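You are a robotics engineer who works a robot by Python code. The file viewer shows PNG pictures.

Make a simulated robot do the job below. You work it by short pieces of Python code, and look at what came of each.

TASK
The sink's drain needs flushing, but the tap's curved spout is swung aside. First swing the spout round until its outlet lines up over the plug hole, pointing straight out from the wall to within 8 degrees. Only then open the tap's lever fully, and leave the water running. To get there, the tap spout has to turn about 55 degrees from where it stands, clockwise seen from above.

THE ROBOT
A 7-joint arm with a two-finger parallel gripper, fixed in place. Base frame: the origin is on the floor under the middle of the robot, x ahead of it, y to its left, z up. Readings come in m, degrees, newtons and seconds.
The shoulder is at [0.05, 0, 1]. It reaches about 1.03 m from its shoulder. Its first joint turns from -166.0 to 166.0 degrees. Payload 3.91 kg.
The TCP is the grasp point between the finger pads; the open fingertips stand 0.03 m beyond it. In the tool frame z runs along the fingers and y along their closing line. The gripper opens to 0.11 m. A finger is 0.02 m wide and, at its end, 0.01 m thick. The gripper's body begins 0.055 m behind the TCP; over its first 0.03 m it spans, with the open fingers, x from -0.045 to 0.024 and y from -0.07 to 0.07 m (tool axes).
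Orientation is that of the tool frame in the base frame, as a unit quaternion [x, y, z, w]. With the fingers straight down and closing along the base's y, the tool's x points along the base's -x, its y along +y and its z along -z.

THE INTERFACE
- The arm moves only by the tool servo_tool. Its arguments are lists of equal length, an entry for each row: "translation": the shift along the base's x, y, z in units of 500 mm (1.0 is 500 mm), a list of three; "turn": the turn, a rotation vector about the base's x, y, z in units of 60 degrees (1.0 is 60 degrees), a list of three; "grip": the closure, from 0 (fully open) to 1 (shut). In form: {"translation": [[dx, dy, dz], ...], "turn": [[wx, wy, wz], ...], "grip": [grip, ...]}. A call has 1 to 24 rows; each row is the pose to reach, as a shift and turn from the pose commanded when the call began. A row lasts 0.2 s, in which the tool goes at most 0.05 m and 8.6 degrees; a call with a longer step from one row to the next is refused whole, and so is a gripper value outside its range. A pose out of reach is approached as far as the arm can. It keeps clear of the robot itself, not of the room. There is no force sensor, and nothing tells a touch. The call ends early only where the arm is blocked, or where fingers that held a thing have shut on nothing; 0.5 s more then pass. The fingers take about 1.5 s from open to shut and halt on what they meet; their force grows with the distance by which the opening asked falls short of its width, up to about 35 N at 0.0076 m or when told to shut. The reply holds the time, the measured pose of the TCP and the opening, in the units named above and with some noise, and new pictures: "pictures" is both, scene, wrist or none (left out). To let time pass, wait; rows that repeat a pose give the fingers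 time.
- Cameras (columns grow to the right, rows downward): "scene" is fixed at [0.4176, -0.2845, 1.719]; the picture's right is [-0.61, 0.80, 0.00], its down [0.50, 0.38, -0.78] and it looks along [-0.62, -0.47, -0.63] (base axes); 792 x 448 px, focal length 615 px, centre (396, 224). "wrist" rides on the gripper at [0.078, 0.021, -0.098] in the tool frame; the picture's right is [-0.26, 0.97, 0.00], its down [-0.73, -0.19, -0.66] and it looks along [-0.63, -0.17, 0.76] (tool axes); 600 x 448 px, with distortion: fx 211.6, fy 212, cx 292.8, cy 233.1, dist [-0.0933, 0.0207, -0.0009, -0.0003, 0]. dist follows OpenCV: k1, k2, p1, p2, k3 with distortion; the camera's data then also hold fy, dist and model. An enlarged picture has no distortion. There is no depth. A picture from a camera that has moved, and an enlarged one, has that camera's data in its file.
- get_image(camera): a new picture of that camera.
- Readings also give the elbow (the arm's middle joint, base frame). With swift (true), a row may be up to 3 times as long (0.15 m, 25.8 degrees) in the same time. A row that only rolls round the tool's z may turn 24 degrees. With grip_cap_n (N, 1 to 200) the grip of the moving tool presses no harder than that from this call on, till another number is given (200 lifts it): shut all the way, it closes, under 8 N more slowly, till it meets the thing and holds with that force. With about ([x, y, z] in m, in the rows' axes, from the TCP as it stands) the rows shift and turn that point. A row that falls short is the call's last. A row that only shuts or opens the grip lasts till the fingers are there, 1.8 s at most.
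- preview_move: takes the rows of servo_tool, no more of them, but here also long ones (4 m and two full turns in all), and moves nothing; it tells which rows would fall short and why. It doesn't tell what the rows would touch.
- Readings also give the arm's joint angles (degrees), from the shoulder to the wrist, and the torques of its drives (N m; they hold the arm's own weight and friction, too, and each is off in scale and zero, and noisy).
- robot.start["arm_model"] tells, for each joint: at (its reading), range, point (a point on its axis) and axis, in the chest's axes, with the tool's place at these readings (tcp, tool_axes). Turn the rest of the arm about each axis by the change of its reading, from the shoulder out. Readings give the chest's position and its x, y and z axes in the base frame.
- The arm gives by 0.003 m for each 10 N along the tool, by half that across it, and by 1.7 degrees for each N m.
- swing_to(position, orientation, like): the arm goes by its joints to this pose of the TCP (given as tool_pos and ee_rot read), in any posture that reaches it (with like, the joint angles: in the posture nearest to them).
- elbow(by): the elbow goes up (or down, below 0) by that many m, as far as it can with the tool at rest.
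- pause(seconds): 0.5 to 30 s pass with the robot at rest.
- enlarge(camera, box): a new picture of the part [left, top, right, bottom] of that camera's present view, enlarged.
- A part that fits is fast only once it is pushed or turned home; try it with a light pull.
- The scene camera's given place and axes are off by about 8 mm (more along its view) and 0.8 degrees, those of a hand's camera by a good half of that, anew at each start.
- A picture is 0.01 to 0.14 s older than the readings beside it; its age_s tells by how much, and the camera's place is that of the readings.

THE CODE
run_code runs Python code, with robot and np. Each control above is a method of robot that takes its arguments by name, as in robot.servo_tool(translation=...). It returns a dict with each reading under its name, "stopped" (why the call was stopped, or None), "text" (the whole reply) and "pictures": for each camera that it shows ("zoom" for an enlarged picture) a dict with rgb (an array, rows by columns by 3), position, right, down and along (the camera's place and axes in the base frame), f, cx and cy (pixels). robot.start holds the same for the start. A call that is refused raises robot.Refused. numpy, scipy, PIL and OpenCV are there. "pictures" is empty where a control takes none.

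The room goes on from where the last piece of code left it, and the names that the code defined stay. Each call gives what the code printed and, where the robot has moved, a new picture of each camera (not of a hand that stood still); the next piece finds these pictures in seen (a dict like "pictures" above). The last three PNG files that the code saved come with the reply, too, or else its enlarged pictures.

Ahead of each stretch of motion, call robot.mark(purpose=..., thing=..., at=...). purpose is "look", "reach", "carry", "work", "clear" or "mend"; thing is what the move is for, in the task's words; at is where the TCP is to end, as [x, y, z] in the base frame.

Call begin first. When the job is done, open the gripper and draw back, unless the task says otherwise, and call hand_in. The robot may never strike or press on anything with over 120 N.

Request:
begin()

```text
The code runs in /workdir/runs/start0.
t: 0.0
tool_pos: [-0.1324, -0.4116, 1.3226]
ee_rot: [0.0, 1.0, -0.001, 0.0]
width: 0.1102
joint angles: [113.0, 3.3, -1.0, 76.3, 0.1, 100.4, -114.0]
joint torques: [-0.41, -13.98, 1.0, -7.99, -0.04, 0.26, 0.19]
elbow: [0.0222, -0.0586, 1.4144]
chest position: [-0.0003, -0.0008, 0.9995]
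chest axes: [[1.0, 0.0, 0.0], [0.0, 1.0, 0.0], [0.0, 0.0, 1.0]]
at 0 s; pictures: scene, wrist
```

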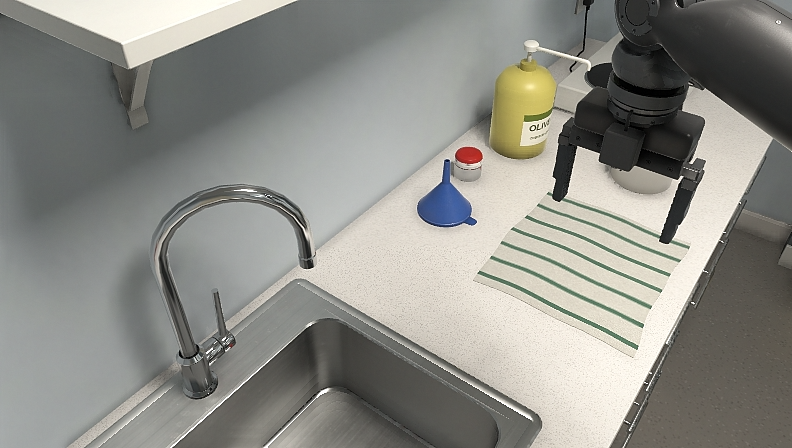

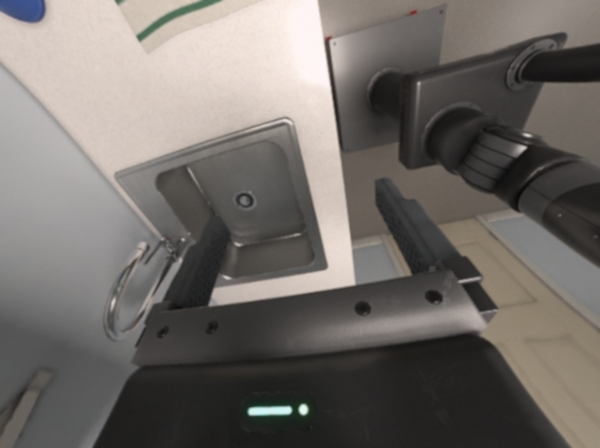

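```python
import pprint
from PIL import Image
s=robot.start
for k,v in s.items():
    if k!='pictures': print(k, v)
for c,p in s['pictures'].items():
    print(c,{k:v for k,v in p.items() if k!='rgb'})
z1=robot.enlarge(camera='scene',box=[130,170,350,410])
z2=robot.enlarge(camera='scene',box=[160,280,280,410])
z3=robot.enlarge(camera='wrist',box=[90,210,230,350])
for z in (z1,z2,z3):
    p=z['pictures']['zoom']; print(p['rgb'].shape,{k:v for k,v in p.items() if k!='rgb'})
```

```text
stopped None
text t: 0.0
tool_pos: [-0.1324, -0.4116, 1.3226]
ee_rot: [0.0, 1.0, -0.001, 0.0]
width: 0.1102
joint angles: [113.0, 3.3, -1.0, 76.3, 0.1, 100.4, -114.0]
joint torques: [-0.41, -13.98, 1.0, -7.99, -0.04, 0.26, 0.19]
elbow: [0.0222, -0.0586, 1.4144]
chest position: [-0.0003, -0.0008, 0.9995]
chest axes: [[1.0, 0.0, 0.0], [0.0, 1.0, 0.0], [0.0, 0.0, 1.0]]
t 0.0
tool_pos [-0.1324, -0.4116, 1.3226]
ee_rot [0.0, 1.0, -0.001, 0.0]
width 0.1102
joint angles [113.0, 3.3, -1.0, 76.3, 0.1, 100.4, -114.0]
joint torques [-0.41, -13.98, 1.0, -7.99, -0.04, 0.26, 0.19]
elbow [0.0222, -0.0586, 1.4144]
chest position [-0.0003, -0.0008, 0.9995]
chest axes [[1.0, 0.0, 0.0], [0.0, 1.0, 0.0], [0.0, 0.0, 1.0]]
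arm_model {'at': [113.02, 3.33, -0.96, 76.27, 0.05, 100.4, -113.97], 'range': [[-164.0, 164.0], [-84.0, 118.0], [-147.0, 147.0], [2.0, 147.0], [-164.0, 164.0], [-115.0, 115.0], [-172.0, 172.0]], 'point': [[0.05, 0.0, -0.1798], [0.05, 0.0, 0.0002], [0.0471, -0.0067, 0.126], [0.0244, -0.0586, 0.4172], [-0.0238, -0.1671, 0.4793], [-0.1325, -0.4116, 0.5284], [-0.1325, -0.4116, 0.4584]], 'axis': [[0.0, 0.0, -1.0], [0.9204, -0.391, 0.0], [-0.0227, -0.0535, 0.9983], [0.9137, -0.4064, -0.001], [-0.3995, -0.8988, 0.1806], [0.9138, -0.4062, -0.0001], [-0.0001, 0.0, -1.0]], 'slides': [False, False, False, False, False, False, False], 'tcp': [-0.1325, -0.4116, 0.3234], 'tool_axes': [[-1.0, -0.0001, 0.0001], [-0.0001, 1.0, 0.0], [-0.0001, 0.0, -1.0]]}
scene {'position': array([ 0.4176, -0.2845,  1.719 ]), 'right': array([-0.6058,  0.7956,  0.    ]), 'down': array([ 0.4997,  0.3805, -0.7781]), 'along': array([-0.6191, -0.4714, -0.6281]), 'f': 615.4, 'cx': 396.0, 'cy': 224.0, 'age_s': 0.026}
wrist {'position': array([-0.2108, -0.3919,  1.4209]), 'right': array([ 2.562e-01,  9.666e-01, -4.000e-04]), 'down': array([ 0.7301, -0.1932,  0.6555]), 'along': array([ 0.6335, -0.1682, -0.7552]), 'f': 211.6, 'cx': 292.8, 'cy': 233.1, 'fy': 212.0, 'dist': array([-0.0933,  0.0207, -0.0009, -0.0003,  0.    ]), 'model': 'radial', 'age_s': 0.045}
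(448, 792, 3) {'position': array([ 0.4176, -0.2845,  1.719 ]), 'right': array([-0.6058,  0.7956,  0.    ]), 'down': array([ 0.4997,  0.3805, -0.7781]), 'along': array([-0.6191, -0.4714, -0.6281]), 'f': 1148.8, 'cx': 687.2, 'cy': 100.8, 'age_s': 0.026}
(448, 792, 3) {'position': array([ 0.4176, -0.2845,  1.719 ]), 'right': array([-0.6058,  0.7956,  0.    ]), 'down': array([ 0.4997,  0.3805, -0.7781]), 'along': array([-0.6191, -0.4714, -0.6281]), 'f': 2120.9, 'cx': 1002.5, 'cy': -193.0, 'age_s': 0.026}
(447, 600, 3) {'position': array([-0.2108, -0.3919,  1.4209]), 'right': array([ 2.562e-01,  9.666e-01, -4.000e-04]), 'down': array([ 0.7301, -0.1932,  0.6555]), 'along': array([ 0.6335, -0.1682, -0.7552]), 'f': 614.6, 'cx': 716.6, 'cy': 71.9, 'age_s': 0.045}
at 0 s; pictures: 002_zoom.png, 003_zoom.png, 004_zoom.png
```

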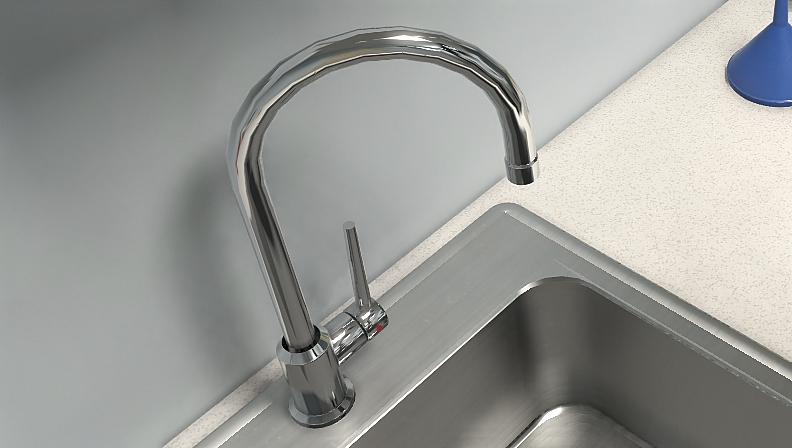

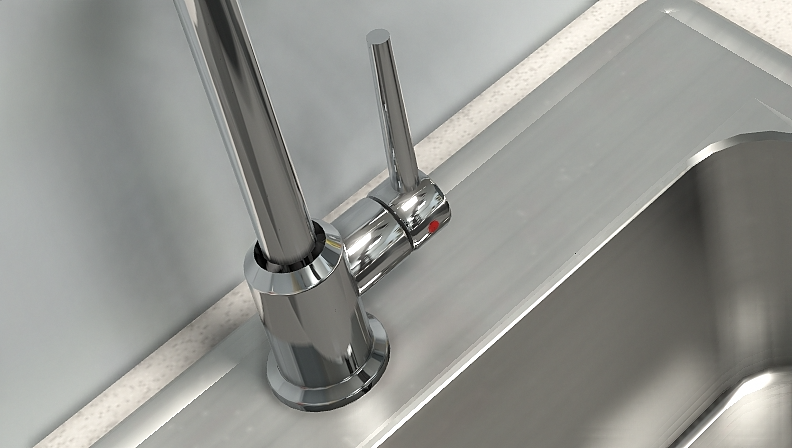

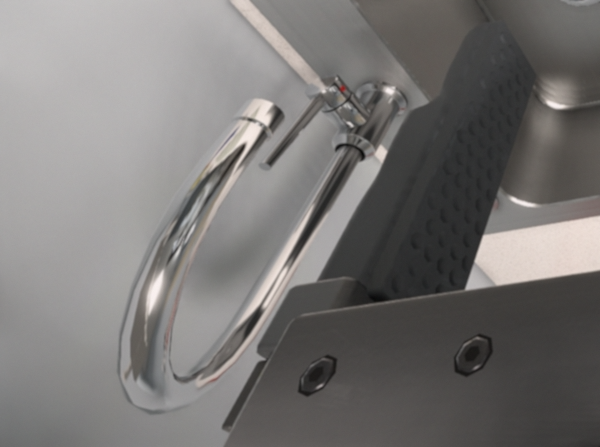

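```python
import cv2
def ray(p,u,v):
    if 'dist' in p and p.get('dist') is not None:
        K=np.array([[p['f'],0,p['cx']],[0,p.get('fy',p['f']),p['cy']],[0,0,1]])
        x,y=cv2.undistortPointsIter(np.array([[[u,v]]],float),K,np.array(p['dist']),None,None,(3,100,1e-9))[0,0]
    else:
        x,y=(u-p['cx'])/p['f'],(v-p['cy'])/p['f']
    d=x*np.array(p['right'])+y*np.array(p['down'])+np.array(p['along'])
    return np.array(p['position']),d/np.linalg.norm(d)
def tri(*rays):
    A=np.zeros((3,3));b=np.zeros(3)
    for o,d in rays:
        M=np.eye(3)-np.outer(d,d);A+=M;b+=M@o
    X=np.linalg.solve(A,b)
    return X.round(4),[round(float(np.linalg.norm(np.cross(X-o,d))),4) for o,d in rays]
def proj(p,X):
    X=np.atleast_2d(X)-np.array(p['position'])
    x=X@p['right']/(X@p['along']);y=X@p['down']/(X@p['along'])
    if 'dist' in p and p.get('dist') is not None:
        k1,k2,p1,p2,k3=p['dist'];r2=x*x+y*y;s_=1+k1*r2+k2*r2**2+k3*r2**3
        x,y=x*s_+2*p1*x*y+p2*(r2+2*x*x),y*s_+p1*(r2+2*y*y)+2*p2*x*y
    return np.stack([p['cx']+p['f']*x,p['cy']+p.get('fy',p['f'])*y],-1)
def onz(r,z):
    o,d=r;return o+d*(z-o[2])/d[2]
A,B,C=[z['pictures']['zoom'] for z in (z1,z2,z3)]
S0=s['pictures']['scene'];W0=s['pictures']['wrist']
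print('lever tip',tri(ray(B,378,36),ray(C,264,167)))
print('red',tri(ray(B,434,227),ray(C,343,90)))
print('outlet',tri(ray(A,523,177),ray(C,267,107)))
print('collar',tri(ray(B,290,248),ray(C,350,149)))
print('sink corner back',tri(ray(S0,301,279),ray(W0,114,175)))
print('sink corner front',tri(ray(S0,542,420),ray(W0,291,118)))
print('towel corner',tri(ray(S0,474,281),ray(W0,147,53)))
z4=robot.enlarge(camera='wrist',box=[100,100,360,300])
z5=robot.enlarge(camera='wrist',box=[125,220,205,280])
z6=robot.enlarge(camera='scene',box=[0,0,400,230])
```

```text
lever tip (array([ 0.0773, -0.8676,  1.0861]), [0.0057, 0.0057])
red (array([ 0.0851, -0.8484,  0.9869]), [0.0051, 0.0051])
outlet (array([-0.0109, -0.7619,  1.1295]), [0.0065, 0.0065])
collar (array([ 0.1404, -0.8691,  1.0105]), [0.0054, 0.0054])
sink corner back (array([-0.1155, -0.9024,  0.9395]), [0.0064, 0.0064])
sink corner front (array([-0.1152, -0.424 ,  0.9462]), [0.0029, 0.0029])
towel corner (array([-0.2948, -0.6474,  0.9481]), [0.0057, 0.0057])
at 0 s; pictures: 005_zoom.png, 006_zoom.png, 007_zoom.png
```

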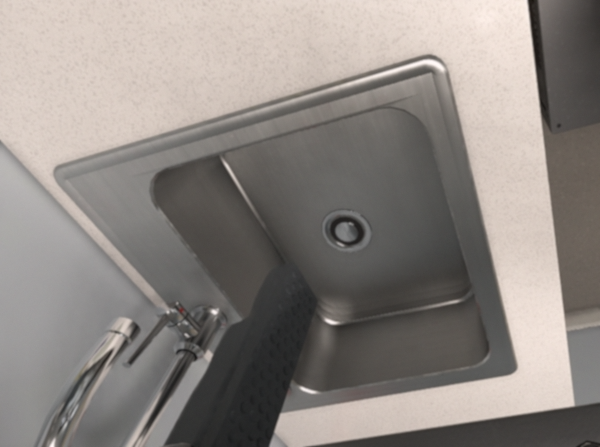

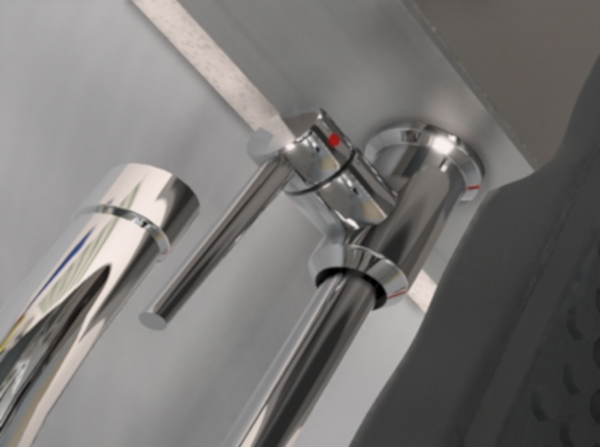

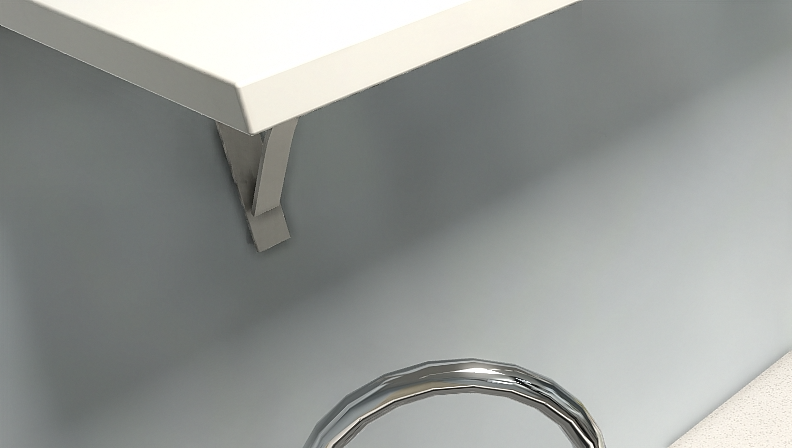

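```python
D,E,F=[z['pictures']['zoom'] for z in (z4,z5,z6)]
def ony(r,y):
    o,d=r;return o+d*(y-o[1])/d[1]
for uv in [(70,445),(300,265),(485,122)]: print('wall foot',onz(ray(S0,*uv),0.94))
for uv in [(0,140),(110,255)]: print('wall foot w',onz(ray(D,*uv),0.94))
for uv in [(528,0),(573,400)]: print('front',onz(ray(D,*uv),0.94))
print('sink corners',[onz(ray(D,*uv),0.943).round(3) for uv in [(52,170),(445,52),(519,375)]])
print('bracket',ony(ray(F,275,245),-0.925), ony(ray(W0,46,371),-0.925))
for y in (-0.78,-0.75,-0.72,-0.70,-0.67): print('shelf corner',ony(ray(F,252,134),y))
z7=robot.enlarge(camera='scene',box=[530,90,730,250])
z8=robot.enlarge(camera='wrist',box=[0,340,140,448])
z9=robot.enlarge(camera='wrist',box=[150,150,500,340])
```

```text
wall foot [ 0.31568061 -0.9336164   0.94      ]
wall foot [-0.14528422 -0.93772696  0.94      ]
wall foot [-0.8146316  -0.93906863  0.94      ]
wall foot w [-0.16091977 -0.91940962  0.94      ]
wall foot w [ 0.00153516 -0.91742214  0.94      ]
front [-0.13926989 -0.3318305   0.94      ]
front [ 0.49376819 -0.3337407   0.94      ]
sink corners [array([-0.118, -0.889,  0.943]), array([-0.118, -0.416,  0.943]), array([ 0.393, -0.419,  0.943])]
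bracket [ 0.08449298 -0.925       1.34433789] [ 0.07196388 -0.925       1.32696989]
shelf corner [ 0.15534833 -0.78        1.48434826]
shelf corner [ 0.17122633 -0.75        1.49855523]
shelf corner [ 0.18710433 -0.72        1.5127622 ]
shelf corner [ 0.19768967 -0.7         1.52223351]
shelf corner [ 0.21356767 -0.67        1.53644048]
at 0 s; pictures: 008_zoom.png, 009_zoom.png, 010_zoom.png
```

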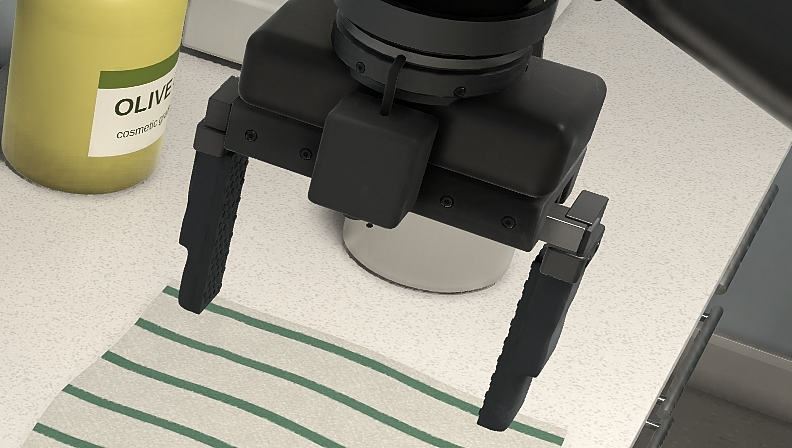

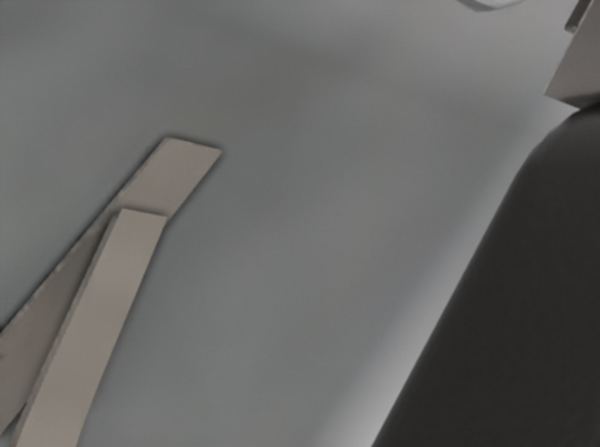

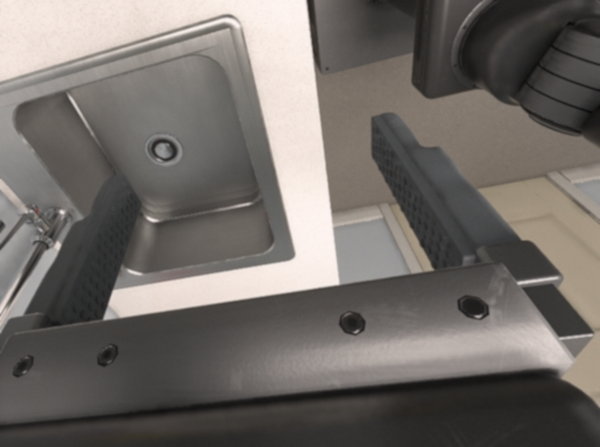

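```python
from scipy.spatial.transform import Rotation as R
from scipy.optimize import least_squares
G,H,I_=[z['pictures']['zoom'] for z in (z7,z8,z9)]
def corr(p,c):
    q=dict(p);M=np.stack([p['right'],p['down'],p['along']],1)
    q['position']=np.array(p['position'])+M@c[:3]
    M2=M@R.from_rotvec(c[3:]).as_matrix()
    q['right'],q['down'],q['along']=M2.T
    return q
obs={ 'levtip':[('s',B,378,36),('w',E,153,321)],
 'red':[('s',B,434,227),('w',E,334,140)],
 'collar':[('s',B,290,246),('w',E,351,290)],
 'ring':[('s',A,521.5,161),('w',E,124,236)],
 'cb':[('s',A,503,203),('w',D,55,170)],
 'cf':[('s',S0,542,421),('w',D,441,56)],
 'towel':[('s',S0,474,281),('w',W0,147,53)],
 'br1':[('s',F,290,238),('w',H,165,138)],
 'br2':[('s',F,260,251),('w',H,222,150)],
}
tp=np.array(s['tool_pos'])
known=[('s',G,191,305,tp+[0,-0.060,-0.03]),('s',G,493,422,tp+[0,0.060,-0.03])]
print(proj(G,tp+[0,-0.06,-0.03]),proj(G,tp+[0,0.06,-0.03]),proj(I_,tp+[0,0.06,-0.03]),proj(I_,tp+[0,-0.06,-0.03]))
def ba(obs,known):
    names=list(obs)
    x0=np.concatenate([np.zeros(12)]+[tri(*[ray(p,u,v) for _,p,u,v in obs[n]])[0] for n in names])
    def res(x):
        c={'s':x[:6],'w':x[6:12]};r=[]
        r+=list(x[:3]/[0.005,0.005,0.009])+list(x[3:6]/np.radians(0.55))+list(x[6:9]/0.003)+list(x[9:12]/np.radians(0.3))
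        for i,n in enumerate(names):
            for k,p,u,v in obs[n]:
                sig=max(1.0,p['f']*(0.0015 if k=='s' else 0.002))
                r+=list((proj(corr(p,c[k]),x[12+3*i:15+3*i])[0]-[u,v])/sig)
        for k,p,u,v,X in known: r+=list((proj(corr(p,c[k]),X)[0]-[u,v])/5)
        return np.array(r)
    o=least_squares(res,x0,loss='soft_l1')
    P={n:o.x[12+3*i:15+3*i] for i,n in enumerate(names)}
    print('cost',o.cost,'s',o.x[:3].round(4),np.degrees(o.x[3:6]).round(2),'w',o.x[6:9].round(4),np.degrees(o.x[9:12]).round(2))
    for n in names: print(n,P[n].round(4))
    return o.x[:6],o.x[6:12],P
cs,cw,P=ba(obs,known)
d=P['ring']-P['collar'];print(np.hypot(*d[:2]),np.degrees(np.arctan2(d[1],d[0])))
def spout(ax,az,Rr,zc,zo):
    u=np.array([np.cos(np.radians(az)),np.sin(np.radians(az)),0]);b=np.array([ax[0],ax[1],0]);Z=np.array([0,0,1.])
    pts=[b+Z*z for z in np.linspace(0.945,zc,10)]+[b+u*(Rr+Rr*np.cos(t))+Z*(zc+Rr*np.sin(t)) for t in np.linspace(np.pi,0,19)]+[b+u*2*Rr+Z*zo]
    return np.array(pts)
def overlay(p,pts,fn):
    im=np.ascontiguousarray(p['rgb']).copy()
    for u,v in proj(p,pts): cv2.circle(im,(int(round(u)),int(round(v))),2,(255,0,255),-1)
    Image.fromarray(im).save(fn)
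pts=spout(P['collar'],np.degrees(np.arctan2(d[1],d[0])),np.hypot(*d[:2])/2,1.19,1.13)
overlay(corr(A,cs),pts,'a.png');overlay(corr(C,cw),pts,'b.png')
```

```text
[[196.83917082 339.95868521]] [[494.22531123 459.7912487 ]] [[380.27418416 119.06053687]] [[121.04900718 177.73775585]]
cost 4.586583028749015 s [-0.0001  0.0031  0.0016] [-0.82  0.12  0.23] w [ 0.0023 -0.0009  0.0002] [ 0.03  0.04 -0.04]
levtip [ 0.0819 -0.8656  1.0773]
red [ 0.0898 -0.8487  0.9748]
collar [ 0.1468 -0.8655  1.0062]
ring [-0.0053 -0.7588  1.1405]
cb [-0.1114 -0.9111  0.9165]
cf [-0.1122 -0.4199  0.9226]
towel [-0.298  -0.6502  0.9234]
br1 [ 0.0691 -0.9337  1.3247]
br2 [ 0.0922 -0.9324  1.3244]
0.185849982579922 144.95513238356102
at 0 s; pictures: a.png, b.png
```

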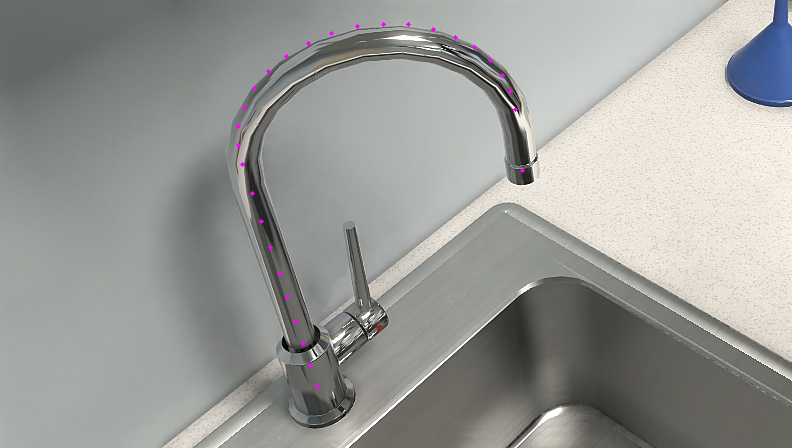

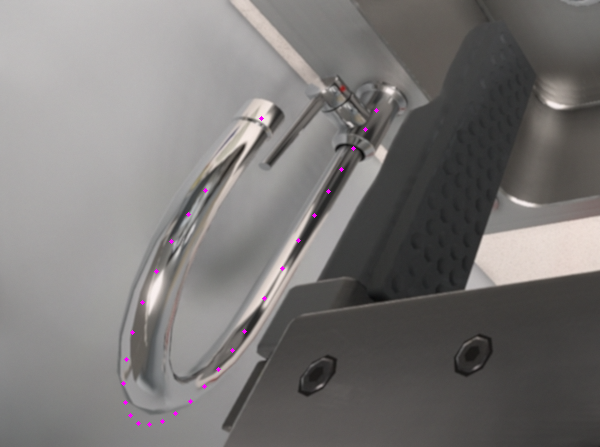

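```python
Z=np.array([0,0,1.])
cmd=[np.array(s['tool_pos']),R.from_quat(s['ee_rot'])]
def rows(poses,grips):
    return dict(translation=[((p-cmd[0])/0.5).tolist() for p,r in poses],turn=[(np.degrees((r*cmd[1].inv()).as_rotvec())/60).tolist() for p,r in poses],grip=[float(g) for g in grips])
def line(a,b,n,ease=True):
    rv=(b[1]*a[1].inv()).as_rotvec();out=[]
    for i in range(1,n+1):
        t=i/n
        if ease: t=0.5*t+0.5*(3*t*t-2*t**3)
        out.append((a[0]+(b[0]-a[0])*t,R.from_rotvec(rv*t)*a[1]))
    return out
def go(poses,grips,**kw):
    if np.isscalar(grips): grips=[grips]*len(poses)
    r=robot.servo_tool(**rows(poses,grips),**kw)
    print(r['text']);print('stopped:',r['stopped'])
    cmd[0],cmd[1]=poses[-1]
    print('err mm',((np.array(r['tool_pos'])-cmd[0])*1000).round(1),'deg',np.degrees((R.from_quat(r['ee_rot'])*cmd[1].inv()).as_rotvec()).round(2))
    return r
AX=np.array([0.1468,-0.8655,0]);RR=0.093;ZC=1.177
def gpose(az,back=0,t=35):
    u=np.array([np.cos(np.radians(az)),np.sin(np.radians(az)),0]);t=np.radians(t)
    n=u*np.cos(t)+Z*np.sin(t)
    p=AX+u*RR+Z*ZC+n*(RR+back)
    tz=-n;tx=u*np.sin(t)-Z*np.cos(t)
    return p,R.from_matrix(np.stack([tx,np.cross(tz,tx),tz],1))
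ps=[gpose(145,0.08),gpose(145),gpose(118),gpose(90),gpose(90,0.07)]
print([p.round(3) for p,_ in ps])
print(robot.preview_move(**rows(ps,[0.4]*5))['text'])
print(np.degrees((ps[0][1]*cmd[1].inv()).magnitude()))
pts=spout(AX,145,RR,ZC,1.125)
overlay(corr(A,cs),pts,'a.png');overlay(corr(C,cw),pts,'b.png')
for y in (-0.78,-0.75,-0.72,-0.70,-0.67): print('shelf corner',ony(ray(corr(F,cs),252,134),y))
for zz in (0.72,0.75,0.78): print('drain',onz(ray(corr(D,cw),346,231),zz))
```

```text
[array([-0.045, -0.731,  1.276]), array([ 0.008, -0.768,  1.23 ]), array([ 0.067, -0.716,  1.23 ]), array([ 0.147, -0.696,  1.23 ]), array([ 0.147, -0.639,  1.27 ])]
every row is in reach
64.42095758495665
shelf corner [ 0.15522284 -0.78        1.47255004]
shelf corner [ 0.17113243 -0.75        1.48725414]
shelf corner [ 0.18704202 -0.72        1.50195824]
shelf corner [ 0.19764842 -0.7         1.51176097]
shelf corner [ 0.21355801 -0.67        1.52646507]
drain [ 0.16619051 -0.68213416  0.72      ]
drain [ 0.15004263 -0.66959726  0.75      ]
drain [ 0.13389475 -0.65706037  0.78      ]
at 0 s; pictures: scene, wrist, a.png, b.png
```

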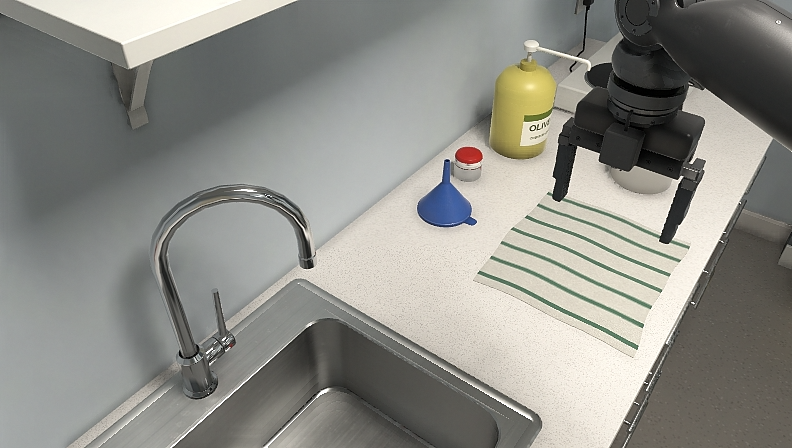

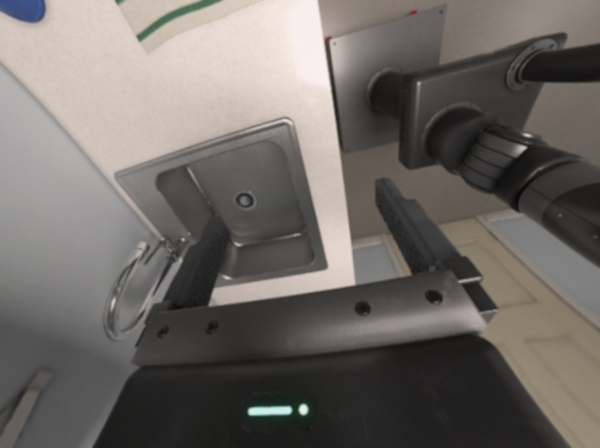

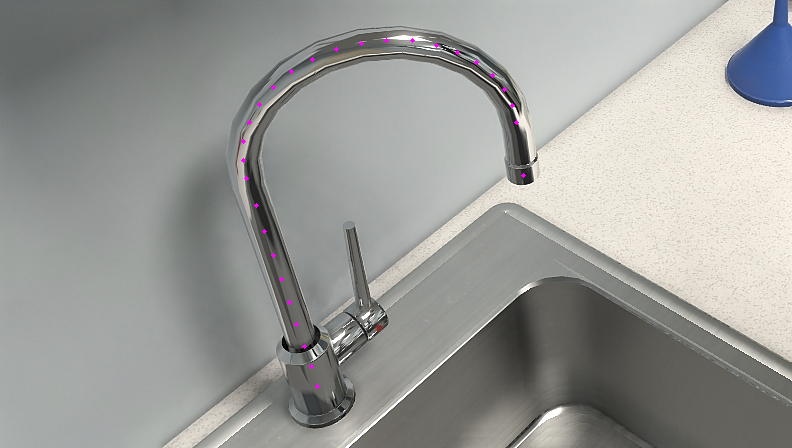

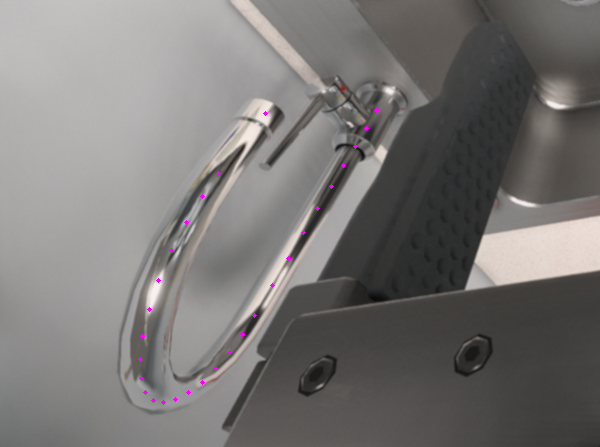

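```python
T=32
pre=gpose(145,0.07,T)
robot.mark(purpose='reach',thing="tap's spout",at=gpose(145,0,T)[0].round(4).tolist())
n=12
r=go(line(tuple(cmd),pre,n),np.linspace(0.03,0.4,n),pictures='both')
W1=r['pictures']['wrist'];S1=r['pictures']['scene'];r1=r
```

```text
t: 2.9
tool_pos: [-0.0418, -0.7334, 1.2651]
ee_rot: [0.261, 0.835, -0.144, 0.462]
width: 0.0661
joint angles: [113.4, 36.1, 6.3, 51.5, 52.7, 77.9, -79.0]
joint torques: [-0.03, -28.18, 2.26, -8.22, 1.04, 0.06, 0.13]
elbow: [-0.0583, -0.2585, 1.3168]
joints allow a turn about the tool's z of: [250.0, -100.0]
chest position: [-0.0003, -0.0008, 0.9995]
chest axes: [[1.0, 0.0, 0.0], [0.0, 1.0, 0.0], [0.0, 0.0, 1.0]]
stopped: None
err mm [ 0.8 -0.5  1.7] deg [0.09 0.06 0.31]
at 3 s; pictures: scene, wrist
```

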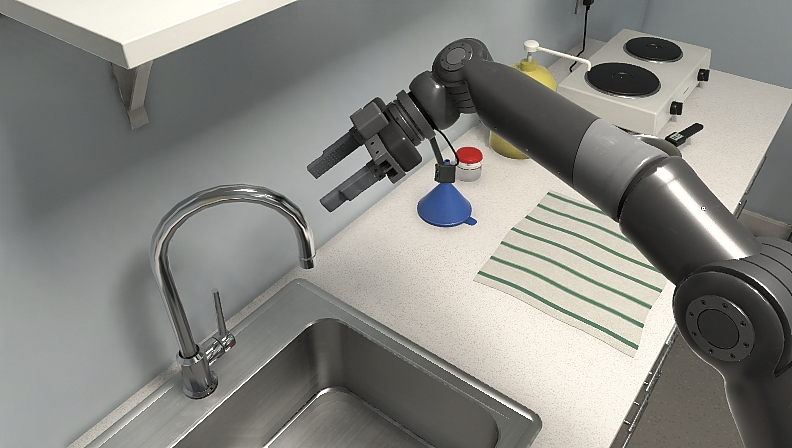

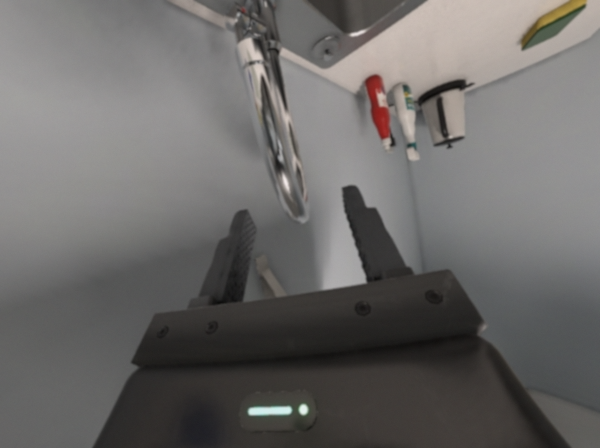

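```python
J=robot.enlarge(camera='wrist',box=[150,0,420,240])['pictures']['zoom']
K=robot.enlarge(camera='wrist',box=[210,0,320,80])['pictures']['zoom']
L=robot.enlarge(camera='scene',box=[250,100,450,280])['pictures']['zoom']
overlay(corr(J,cw),pts,'a.png');overlay(corr(K,cw),np.array([P[k] for k in ('ring','collar','red','levtip')]),'b.png')
tp1=np.array(r['tool_pos']);R1=R.from_quat(r['ee_rot'])
tips=np.array([tp1+R1.apply([x,y,0.03]) for x in (-0.008,0.008) for y in (-0.033,0.033)])
overlay(corr(L,cs),tips,'c.png')
```

```text
at 3 s; pictures: a.png, b.png, c.png
```

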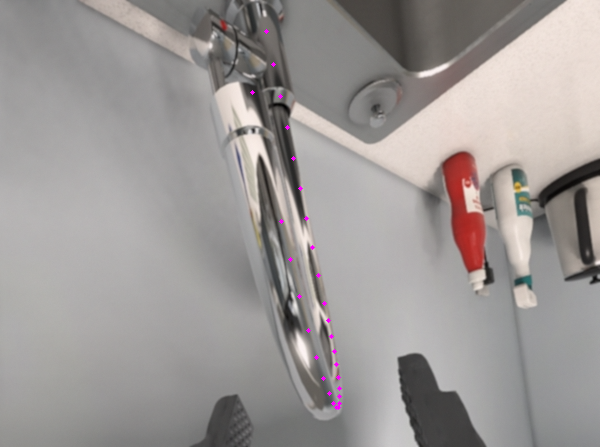

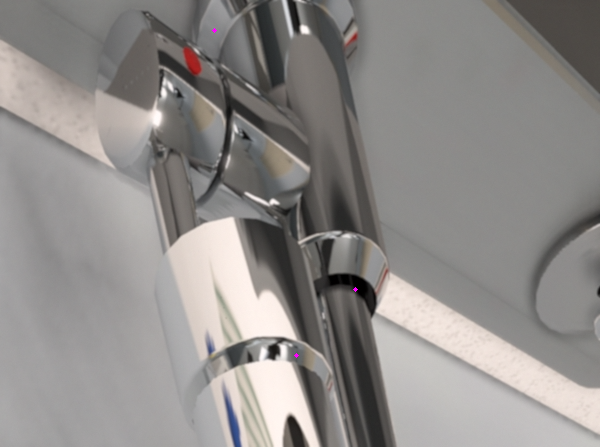

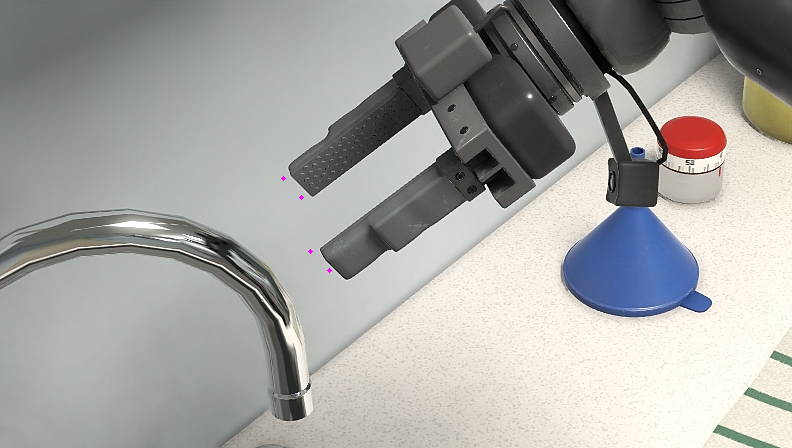

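```python
obs['red'].append(('w',K,192,60));obs['collar'].append(('w',K,346,302));obs['ring'].append(('w',K,261,401))
obs['cb2']=[('w',J,372,144)]
obs['cf2']=[('w',D,517,372)]
R0=R.from_quat(s['ee_rot'])
toolobs=[('s',G,191,305,tp,R0,[0,-0.060]),('s',G,493,422,tp,R0,[0,0.060]),
 ('s',L,300,185,tp1,R1,[0,-0.033]),('s',L,334,265,tp1,R1,[0,0.039]),
 ('w',I_,383,118,tp,R0,[0.004,0.060]),('w',J,411,356,tp1,R1,[0.004,0.038])]
def ba2(obs,toolobs,init,extra=None):
    names=list(obs)
    x0=np.concatenate([np.zeros(12),[0.028]]+[init[n] if n in init else tri(*[ray(p,u,v) for _,p,u,v in obs[n]])[0] for n in names])
    def res(x,pr=False):
        c={'s':x[:6],'w':x[6:12]};r=[]
        Q={n:x[13+3*i:16+3*i] for i,n in enumerate(names)}
        r+=list(x[:3]/[0.005,0.005,0.009])+list(x[3:6]/np.radians(0.55))+list(x[6:9]/0.003)+list(x[9:12]/np.radians(0.3))+[(x[12]-0.028)/0.004]
        for n in names:
            for k,p,u,v in obs[n]:
                sig=max(1.0,p['f']*(0.0015 if k=='s' else 0.004))
                e=(proj(corr(p,c[k]),Q[n])[0]-[u,v]);r+=list(e/sig)
                if pr: print('  ',n,k,(e/sig).round(1))
        for k,p,u,v,t_,R_,xy in toolobs:
            e=(proj(corr(p,c[k]),t_+R_.apply([*xy,x[12]]))[0]-[u,v]);r+=list(e/(4 if k=='s' else 6))
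            if pr: print('   tip',k,e.round(1))
        a,b,c_,d_=Q['cb'],Q['cf'],Q['cb2'],Q['cf2']
        r+=[v/0.002 for v in (a[2]-b[2],a[2]-c_[2],a[2]-d_[2],a[0]-b[0],c_[0]-d_[0],a[1]-c_[1],b[1]-d_[1])]
        if extra: r+=extra(Q)
        return np.array(r)
    o=least_squares(res,x0,loss='soft_l1',x_scale=0.01);res(o.x,True)
    Q={n:o.x[13+3*i:16+3*i] for i,n in enumerate(names)}
    print('cost',o.cost,'s',o.x[:3].round(4),np.degrees(o.x[3:6]).round(2),'w',o.x[6:9].round(4),np.degrees(o.x[9:12]).round(2),'tip',o.x[12])
    for n in names: print(n,Q[n].round(4))
    return o.x[:6],o.x[6:12],Q
cs,cw,P=ba2(obs,toolobs,{**P,'cb2':np.array([0.4,-0.9,0.925]),'cf2':np.array([0.4,-0.42,0.925])})
d=P['ring']-P['collar'];az0=np.degrees(np.arctan2(d[1],d[0]));print(np.hypot(*d[:2]),az0)
pts=spout(P['collar'],az0,np.hypot(*d[:2])/2,P['ring'][2]+0.0365,P['ring'][2])
overlay(corr(A,cs),pts,'a.png');overlay(corr(C,cw),pts,'b.png');overlay(corr(J,cw),pts,'c.png')
```

```text
levtip s [-0.  -0.1]
   levtip w [ 0.1 -0.1]
   red s [-0.3 -0.4]
   red w [ 0.1 -0.4]
   red w [ 0.2 -0.1]
   collar s [0.4 0.5]
   collar w [ 1.3 -0.2]
   collar w [-0.6  0.9]
   ring s [-0.9 -1.8]
   ring w [-0.6 -0.1]
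   ring w [ 0.5 -0.6]
   cb s [0.4 0.1]
   cb w [-1.3  1.3]
   cf s [-0.1  0.5]
   cf w [-0.3 -0.2]
   towel s [-0.2 -0.2]
   towel w [ 0.3 -0.1]
   br1 s [-0.  -0.6]
   br1 w [ 0.3 -0.2]
   br2 s [0.  0.7]
   br2 w [-0.3  0.3]
   cb2 w [ 0.4 -0.2]
   cf2 w [ 0.1 -0.3]
   tip s [ 5.1 -0.5]
   tip s [-0.8 -0.2]
   tip s [2.  4.4]
   tip s [-1.4  3.5]
   tip w [-2.7  4.2]
   tip w [-3.3  6.3]
cost 10.87892540183746 s [-0.0003  0.005  -0.0042] [-0.52  0.    0.2 ] w [-0.0001 -0.0018 -0.0034] [ 0.33 -0.17 -0.  ] tip 0.02698691734976824
levtip [ 0.0795 -0.8757  1.0724]
red [ 0.0869 -0.8595  0.9669]
collar [ 0.1458 -0.8736  0.9995]
ring [-0.0091 -0.7677  1.1377]
cb [-0.1171 -0.9219  0.9143]
cf [-0.1175 -0.423   0.9151]
towel [-0.307  -0.6571  0.9169]
br1 [ 0.0674 -0.9441  1.324 ]
br2 [ 0.0907 -0.9428  1.3241]
cb2 [ 0.4076 -0.9228  0.9146]
cf2 [ 0.4078 -0.4233  0.9145]
0.18762976342995089 145.62466564423428
at 3 s; pictures: a.png, b.png, c.png
```

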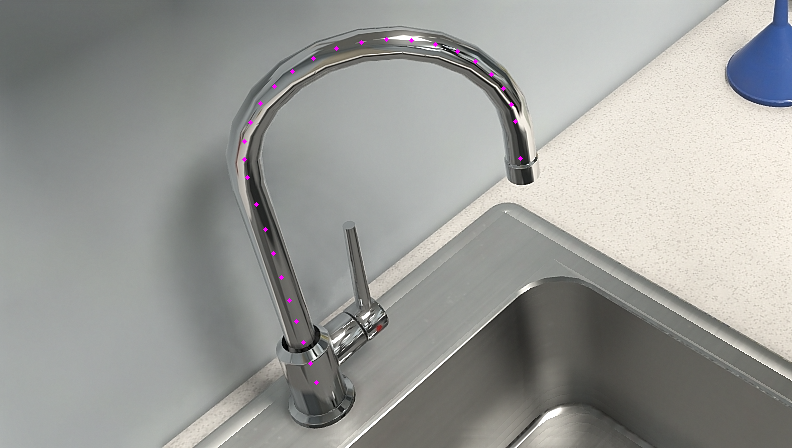

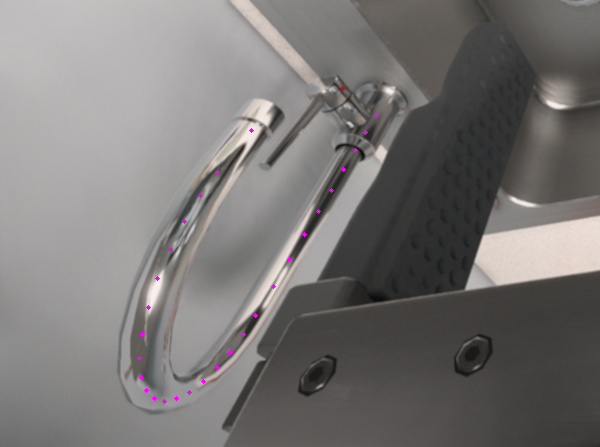

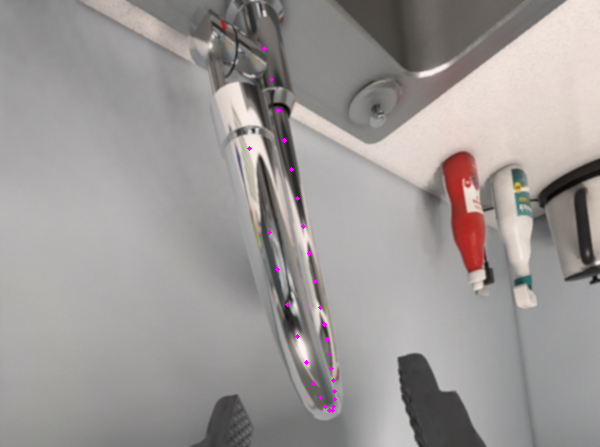

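```python
AX=np.array([0.1455,-0.8735,0]);RR=0.0938;ZC=1.175;AZ0=145.6
g=gpose(AZ0,0,T)
robot.mark(purpose='reach',thing="tap's spout",at=g[0].round(4).tolist())
ps=line(tuple(cmd),g,4)+[g]
r=go(ps,[0.4,0.42,0.48,0.55,1.0],grip_cap_n=15,pictures='both')
r2=r
M=robot.enlarge(camera='scene',box=[130,130,450,410])['pictures']['zoom']
```

```text
t: 5.8
tool_pos: [0.0025, -0.7766, 1.2249]
ee_rot: [0.261, 0.835, -0.142, 0.463]
width: 0.023
joint angles: [108.5, 41.0, 6.4, 48.7, 51.7, 72.9, -77.9]
joint torques: [-0.88, -29.5, 1.95, -8.41, 0.75, 0.04, 0.04]
elbow: [-0.0431, -0.2872, 1.2908]
joints allow a turn about the tool's z of: [250.0, -100.0]
chest position: [-0.0003, -0.0009, 0.9995]
chest axes: [[1.0, 0.0, 0.0], [0.0, 1.0, 0.0], [0.0, 0.0, 1.0]]
stopped: None
err mm [ 0.  -1.   0.2] deg [ 0.25 -0.09 -0.17]
at 6 s; pictures: scene, wrist, 019_zoom.png
```

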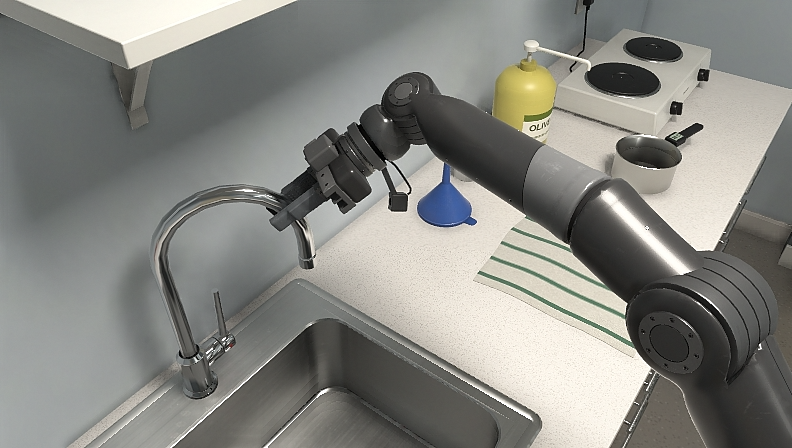

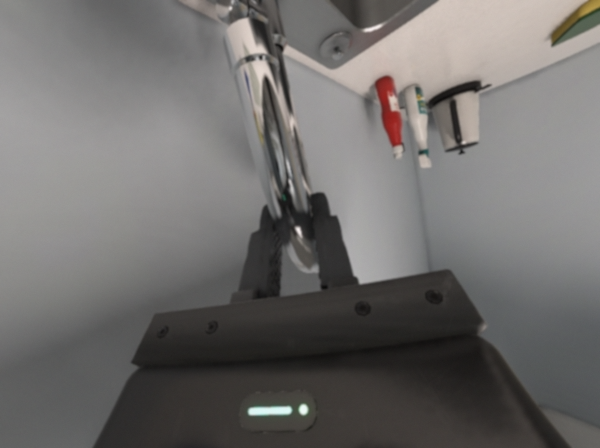

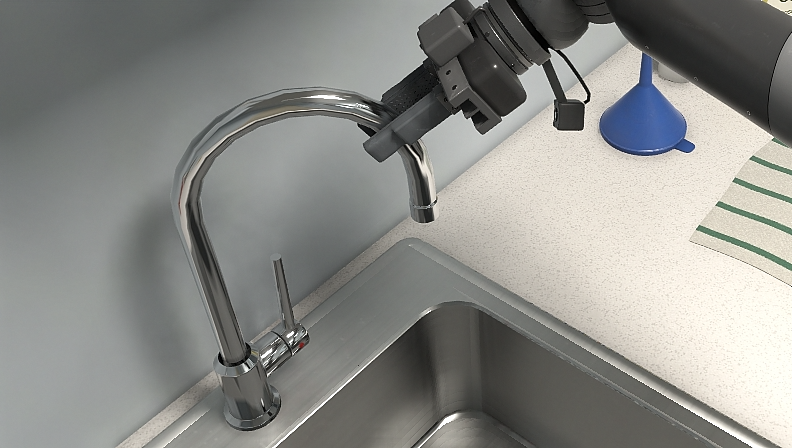

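```python
n=14
ts=np.arange(1,n+1)/n;ts=0.4*ts+0.6*(3*ts**2-2*ts**3)
ps=[gpose(AZ0+(89.8-AZ0)*t,0,T) for t in ts]
print(robot.preview_move(**rows(ps,[1]*n))['text'])
robot.mark(purpose='work',thing="tap's spout",at=ps[-1][0].round(4).tolist())
r=go(ps,1.0,pictures='both');r3=r
N=robot.enlarge(camera='scene',box=[100,150,450,448])['pictures']['zoom']
O=robot.enlarge(camera='wrist',box=[130,0,400,200])['pictures']['zoom']
pts=spout(AX,90,RR,ZC,1.1377)
overlay(corr(N,cs),pts,'a.png');overlay(corr(O,cw),pts,'b.png')
```

```text
every row is in reach
t: 9.0
tool_pos: [0.1472, -0.7008, 1.2248]
ee_rot: [0.619, 0.619, -0.344, 0.34]
width: 0.0229
joint angles: [50.2, 16.5, -36.6, 90.9, 3.7, 18.2, 7.0]
joint torques: [-0.5, -18.26, -0.64, -8.55, 0.08, -0.83, 0.15]
elbow: [0.1284, -0.1285, 1.3945]
joints allow a turn about the tool's z of: [210.0, -220.0]
chest position: [-0.0003, -0.0008, 0.9995]
chest axes: [[1.0, 0.0, 0.0], [0.0, 1.0, -0.0001], [0.0, 0.0001, 1.0]]
stopped: None
err mm [ 1.1 -0.6  0.1] deg [0.16 0.28 0.04]
at 9 s; pictures: scene, wrist, a.png, b.png
```

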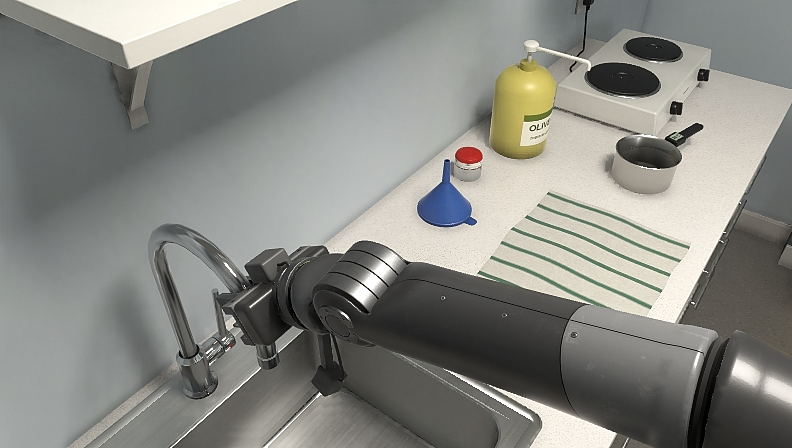

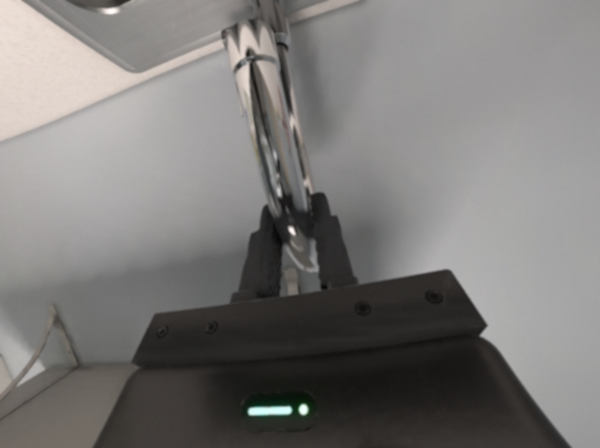

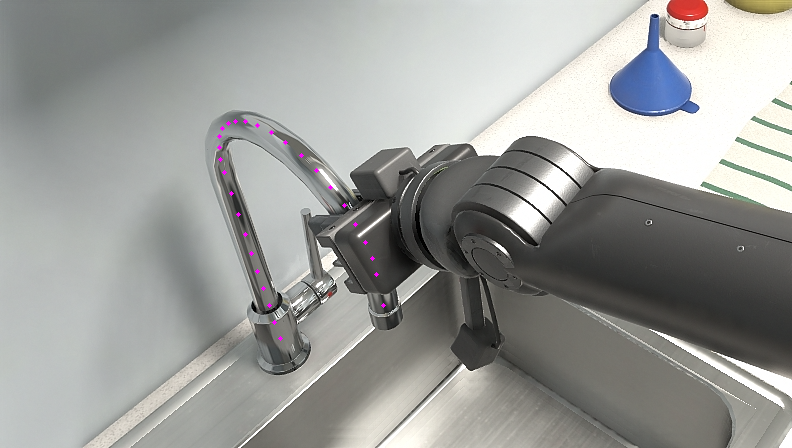

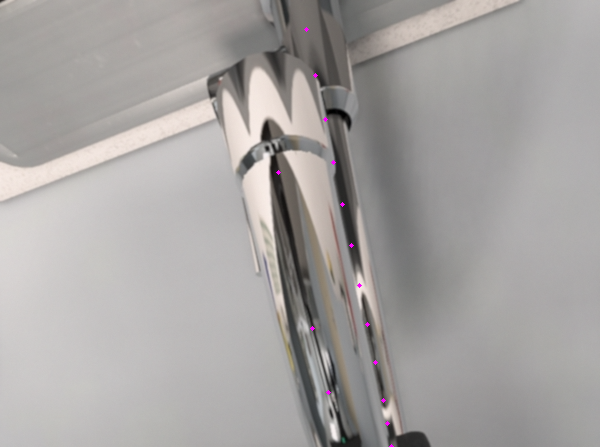

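```python
print('rod foot',tri(ray(corr(B,cs),405,187),ray(corr(E,cw),280,163),ray(corr(K,cw),168,155)))
def box(x,y,z,n=6):
    return np.array(np.meshgrid(np.linspace(*x,n),np.linspace(*y,n),np.linspace(*z,n))).reshape(3,-1).T
def handpts(w):
    h=w/2
    return np.vstack([box((-.01,.01),(h,h+.011),(0,.028),4),box((-.01,.01),(-h-.011,-h),(0,.028),4),
     box((-.012,.012),(h,h+.02),(-.055,0),5),box((-.012,.012),(-h-.02,-h),(-.055,0),5),
     box((-.024,.024),(-.062,.062),(-.075,-.055),8),box((-.032,.032),(-.065,.065),(-.11,-.075),8),
     box((-.05,-.02),(-.02,.02),(-.11,-.055)),box((.06,.1),(0,.042),(-.12,-.08)),box((-.045,.045),(-.045,.045),(-.25,-.11),8)])
from scipy.spatial import cKDTree
sp=spout(AX,89.6,RR,ZC,1.118);sp=np.vstack([np.linspace(a,b,15) for a,b in zip(sp[:-1],sp[1:])]);spT=cKDTree(sp)
def clear(pose,w):
    q=pose[0]+pose[1].apply(handpts(w))
    lo=q[q[:,2]<1.13]
    st=np.hypot(lo[:,0]-sp[-1,0],lo[:,1]-sp[-1,1]).min()-0.007 if len(lo) else 1
    return np.round([spT.query(q)[0].min()-0.013,st,q[:,1].min()+0.943,q[:,2].min()-0.917],3)
HUB=np.array([0.081,-0.8735,0.967]);LG=np.array([0.0,-0.001,0.083])
def lpose(th,back=0,a=30,e=45):
    a,e=np.radians([a,e])
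    tz=np.array([np.sin(a)*np.cos(e),-np.cos(a)*np.cos(e),-np.sin(e)]);tx=np.array([-np.sin(a)*np.sin(e),np.cos(a)*np.sin(e),-np.cos(e)])
    Rx=R.from_rotvec([-np.radians(th),0,0])
    return HUB+Rx.apply(LG-back*tz),Rx*R.from_matrix(np.stack([tx,np.cross(tz,tx),tz],1))
for th,e in [(0,45),(20,45),(35,45),(45,50),(60,60)]: print(th,lpose(th,e=e)[0].round(3),clear(lpose(th,e=e),0.045 if th==0 else 0.011))
p0=cmd[0].copy();tz0=cmd[1].apply([0,0,1]);pre=lpose(0,0.065);tz1=pre[1].apply([0,0,1])
b0=p0-0.03*tz0
ctrl=[b0,b0-0.06*tz0,b0-0.05*tz0+[-0.13,0,-0.01],pre[0]-0.11*tz1,pre[0]]
from math import comb
def bez(c,t): n=len(c)-1;return sum(comb(n,i)*t**i*(1-t)**(n-i)*np.array(p) for i,p in enumerate(c))
rv=(pre[1]*cmd[1].inv()).as_rotvec()
n=12
path=[(p0,cmd[1]),(p0-0.012*tz0,cmd[1]),(b0,cmd[1])]
for i in range(1,n+1):
    t=i/n;t=t+0.6*t*t*(1-t);k=np.clip((t-0.1)/0.8,0,1);k=3*k*k-2*k**3
    path.append((bez(ctrl,t),R.from_rotvec(rv*k)*cmd[1]))
for a_,b_ in zip(path[:-1],path[1:]): print(b_[0].round(3),round(np.linalg.norm(b_[0]-a_[0]),3),clear(b_,0.046))
print(robot.preview_move(**rows(path+[lpose(0),lpose(30),lpose(45,e=50),lpose(60,e=60)],[0.58]*(len(path)+4)))['text'])
```

```text
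rod foot (array([ 0.0851, -0.8769,  0.9798]), [0.0002, 0.001, 0.0009])
0 [ 0.081 -0.874  1.05 ] [0.01  0.084 0.028 0.106]
20 [ 0.081 -0.846  1.045] [0.025 0.055 0.063 0.07 ]
35 [ 0.081 -0.827  1.036] [0.033 0.034 0.083 0.032]
45 [ 0.081 -0.816  1.026] [0.04  0.025 0.095 0.014]
60 [ 0.081 -0.802  1.009] [ 0.05   0.013  0.109 -0.011]
[ 0.146 -0.69   1.231] 0.012 [0.01  1.    0.224 0.272]
[ 0.146 -0.675  1.241] 0.018 [0.009 1.    0.239 0.281]
[ 0.141 -0.66   1.249] 0.018 [0.013 1.    0.254 0.29 ]
[ 0.127 -0.651  1.254] 0.017 [0.017 1.    0.263 0.295]
[ 0.106 -0.65   1.253] 0.02 [0.019 1.    0.262 0.297]
[ 0.084 -0.658  1.246] 0.025 [0.021 1.    0.252 0.293]
[ 0.064 -0.674  1.233] 0.029 [0.03  1.    0.233 0.285]
[ 0.049 -0.698  1.215] 0.033 [0.042 1.    0.208 0.271]
[ 0.04  -0.726  1.193] 0.036 [0.054 1.    0.178 0.25 ]
[ 0.037 -0.755  1.17 ] 0.037 [0.052 1.    0.148 0.226]
[ 0.04  -0.782  1.147] 0.036 [0.055 0.106 0.121 0.203]
[ 0.045 -0.805  1.126] 0.032 [0.061 0.103 0.097 0.182]
[ 0.052 -0.823  1.109] 0.026 [0.054 0.105 0.08  0.165]
[ 0.058 -0.835  1.096] 0.018 [0.042 0.079 0.068 0.152]
every row is in reach
at 9 s; pictures: scene, wrist
```

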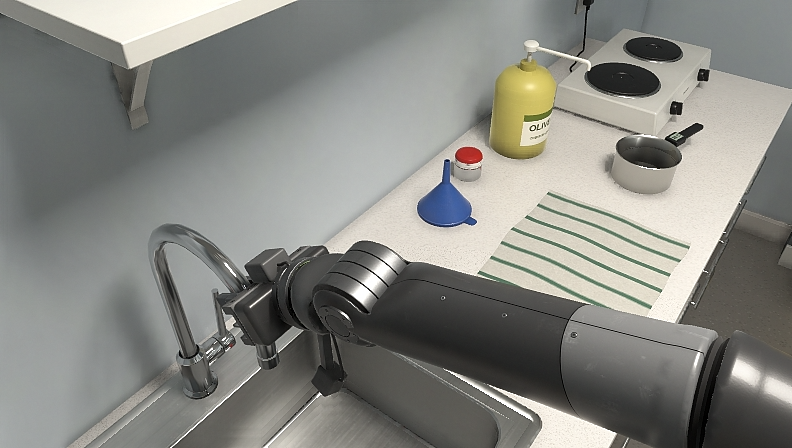

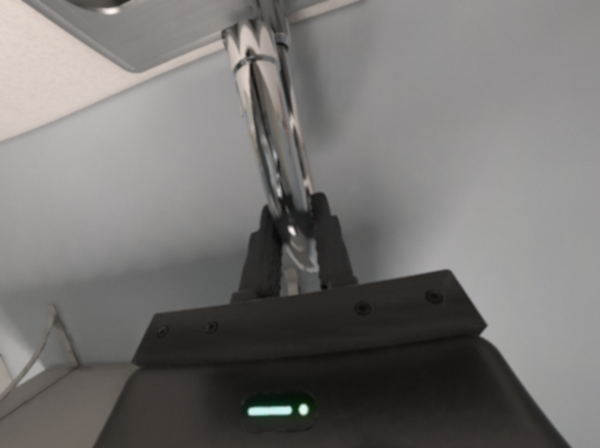

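```python
robot.mark(purpose='clear',thing="tap's spout",at=(p0-0.048*tz0).round(4).tolist())
q0=cmd[1]
r=go([(p0,q0),(p0-0.02*tz0,q0),(p0-0.048*tz0,q0)],0.58)
assert r['width']>0.04 and not r['stopped']
b0=cmd[0].copy()
ctrl=[b0,b0-0.02*tz0+[-0.11,0,0],pre[0]-0.13*tz1,pre[0]]
n=9;path=[]
for i in range(1,n+1):
    t=i/n;t=0.55*t+0.45*(3*t*t-2*t**3);k=3*t*t-2*t**3
    path.append((bez(ctrl,t),R.from_rotvec(rv*k)*q0))
cl=[clear(p,0.046)[0] for p in path];print(cl);assert min(cl)>0.011
robot.mark(purpose='reach',thing="tap's lever",at=lpose(0)[0].round(4).tolist())
r=go(path,[0.58]*3+[0.64]*6,pictures='both');r4=r
Q1=robot.enlarge(camera='scene',box=[130,230,330,410])['pictures']['zoom']
Q2=robot.enlarge(camera='wrist',box=[140,0,420,230])['pictures']['zoom']
```

```text
t: 10.5
tool_pos: [0.1465, -0.66, 1.2501]
ee_rot: [0.619, 0.616, -0.345, 0.344]
width: 0.0459
joint angles: [40.5, 10.3, -43.9, 95.4, -4.7, 19.4, 13.8]
joint torques: [-0.56, -14.4, -0.42, -8.98, -0.12, -0.6, 0.22]
elbow: [0.1131, -0.0905, 1.4098]
joints allow a turn about the tool's z of: [210.0, -200.0]
chest position: [-0.0003, -0.0008, 0.9995]
chest axes: [[1.0, 0.0, 0.0], [0.0, 1.0, -0.0001], [0.0, 0.0001, 1.0]]
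stopped: None
err mm [ 0.3 -0.6 -0. ] deg [-0.31 -0.05 -0.05]
[np.float64(0.009), np.float64(0.012), np.float64(0.027), np.float64(0.04), np.float64(0.051), np.float64(0.051), np.float64(0.056), np.float64(0.061), np.float64(0.042)]
Traceback (most recent call last):
  File "code12", line 12, in <module>
    cl=[clear(p,0.046)[0] for p in path];print(cl);assert min(cl)>0.011
                                                          ^^^^^^^^^^^^^
AssertionError
at 10 s; pictures: scene, wrist
```

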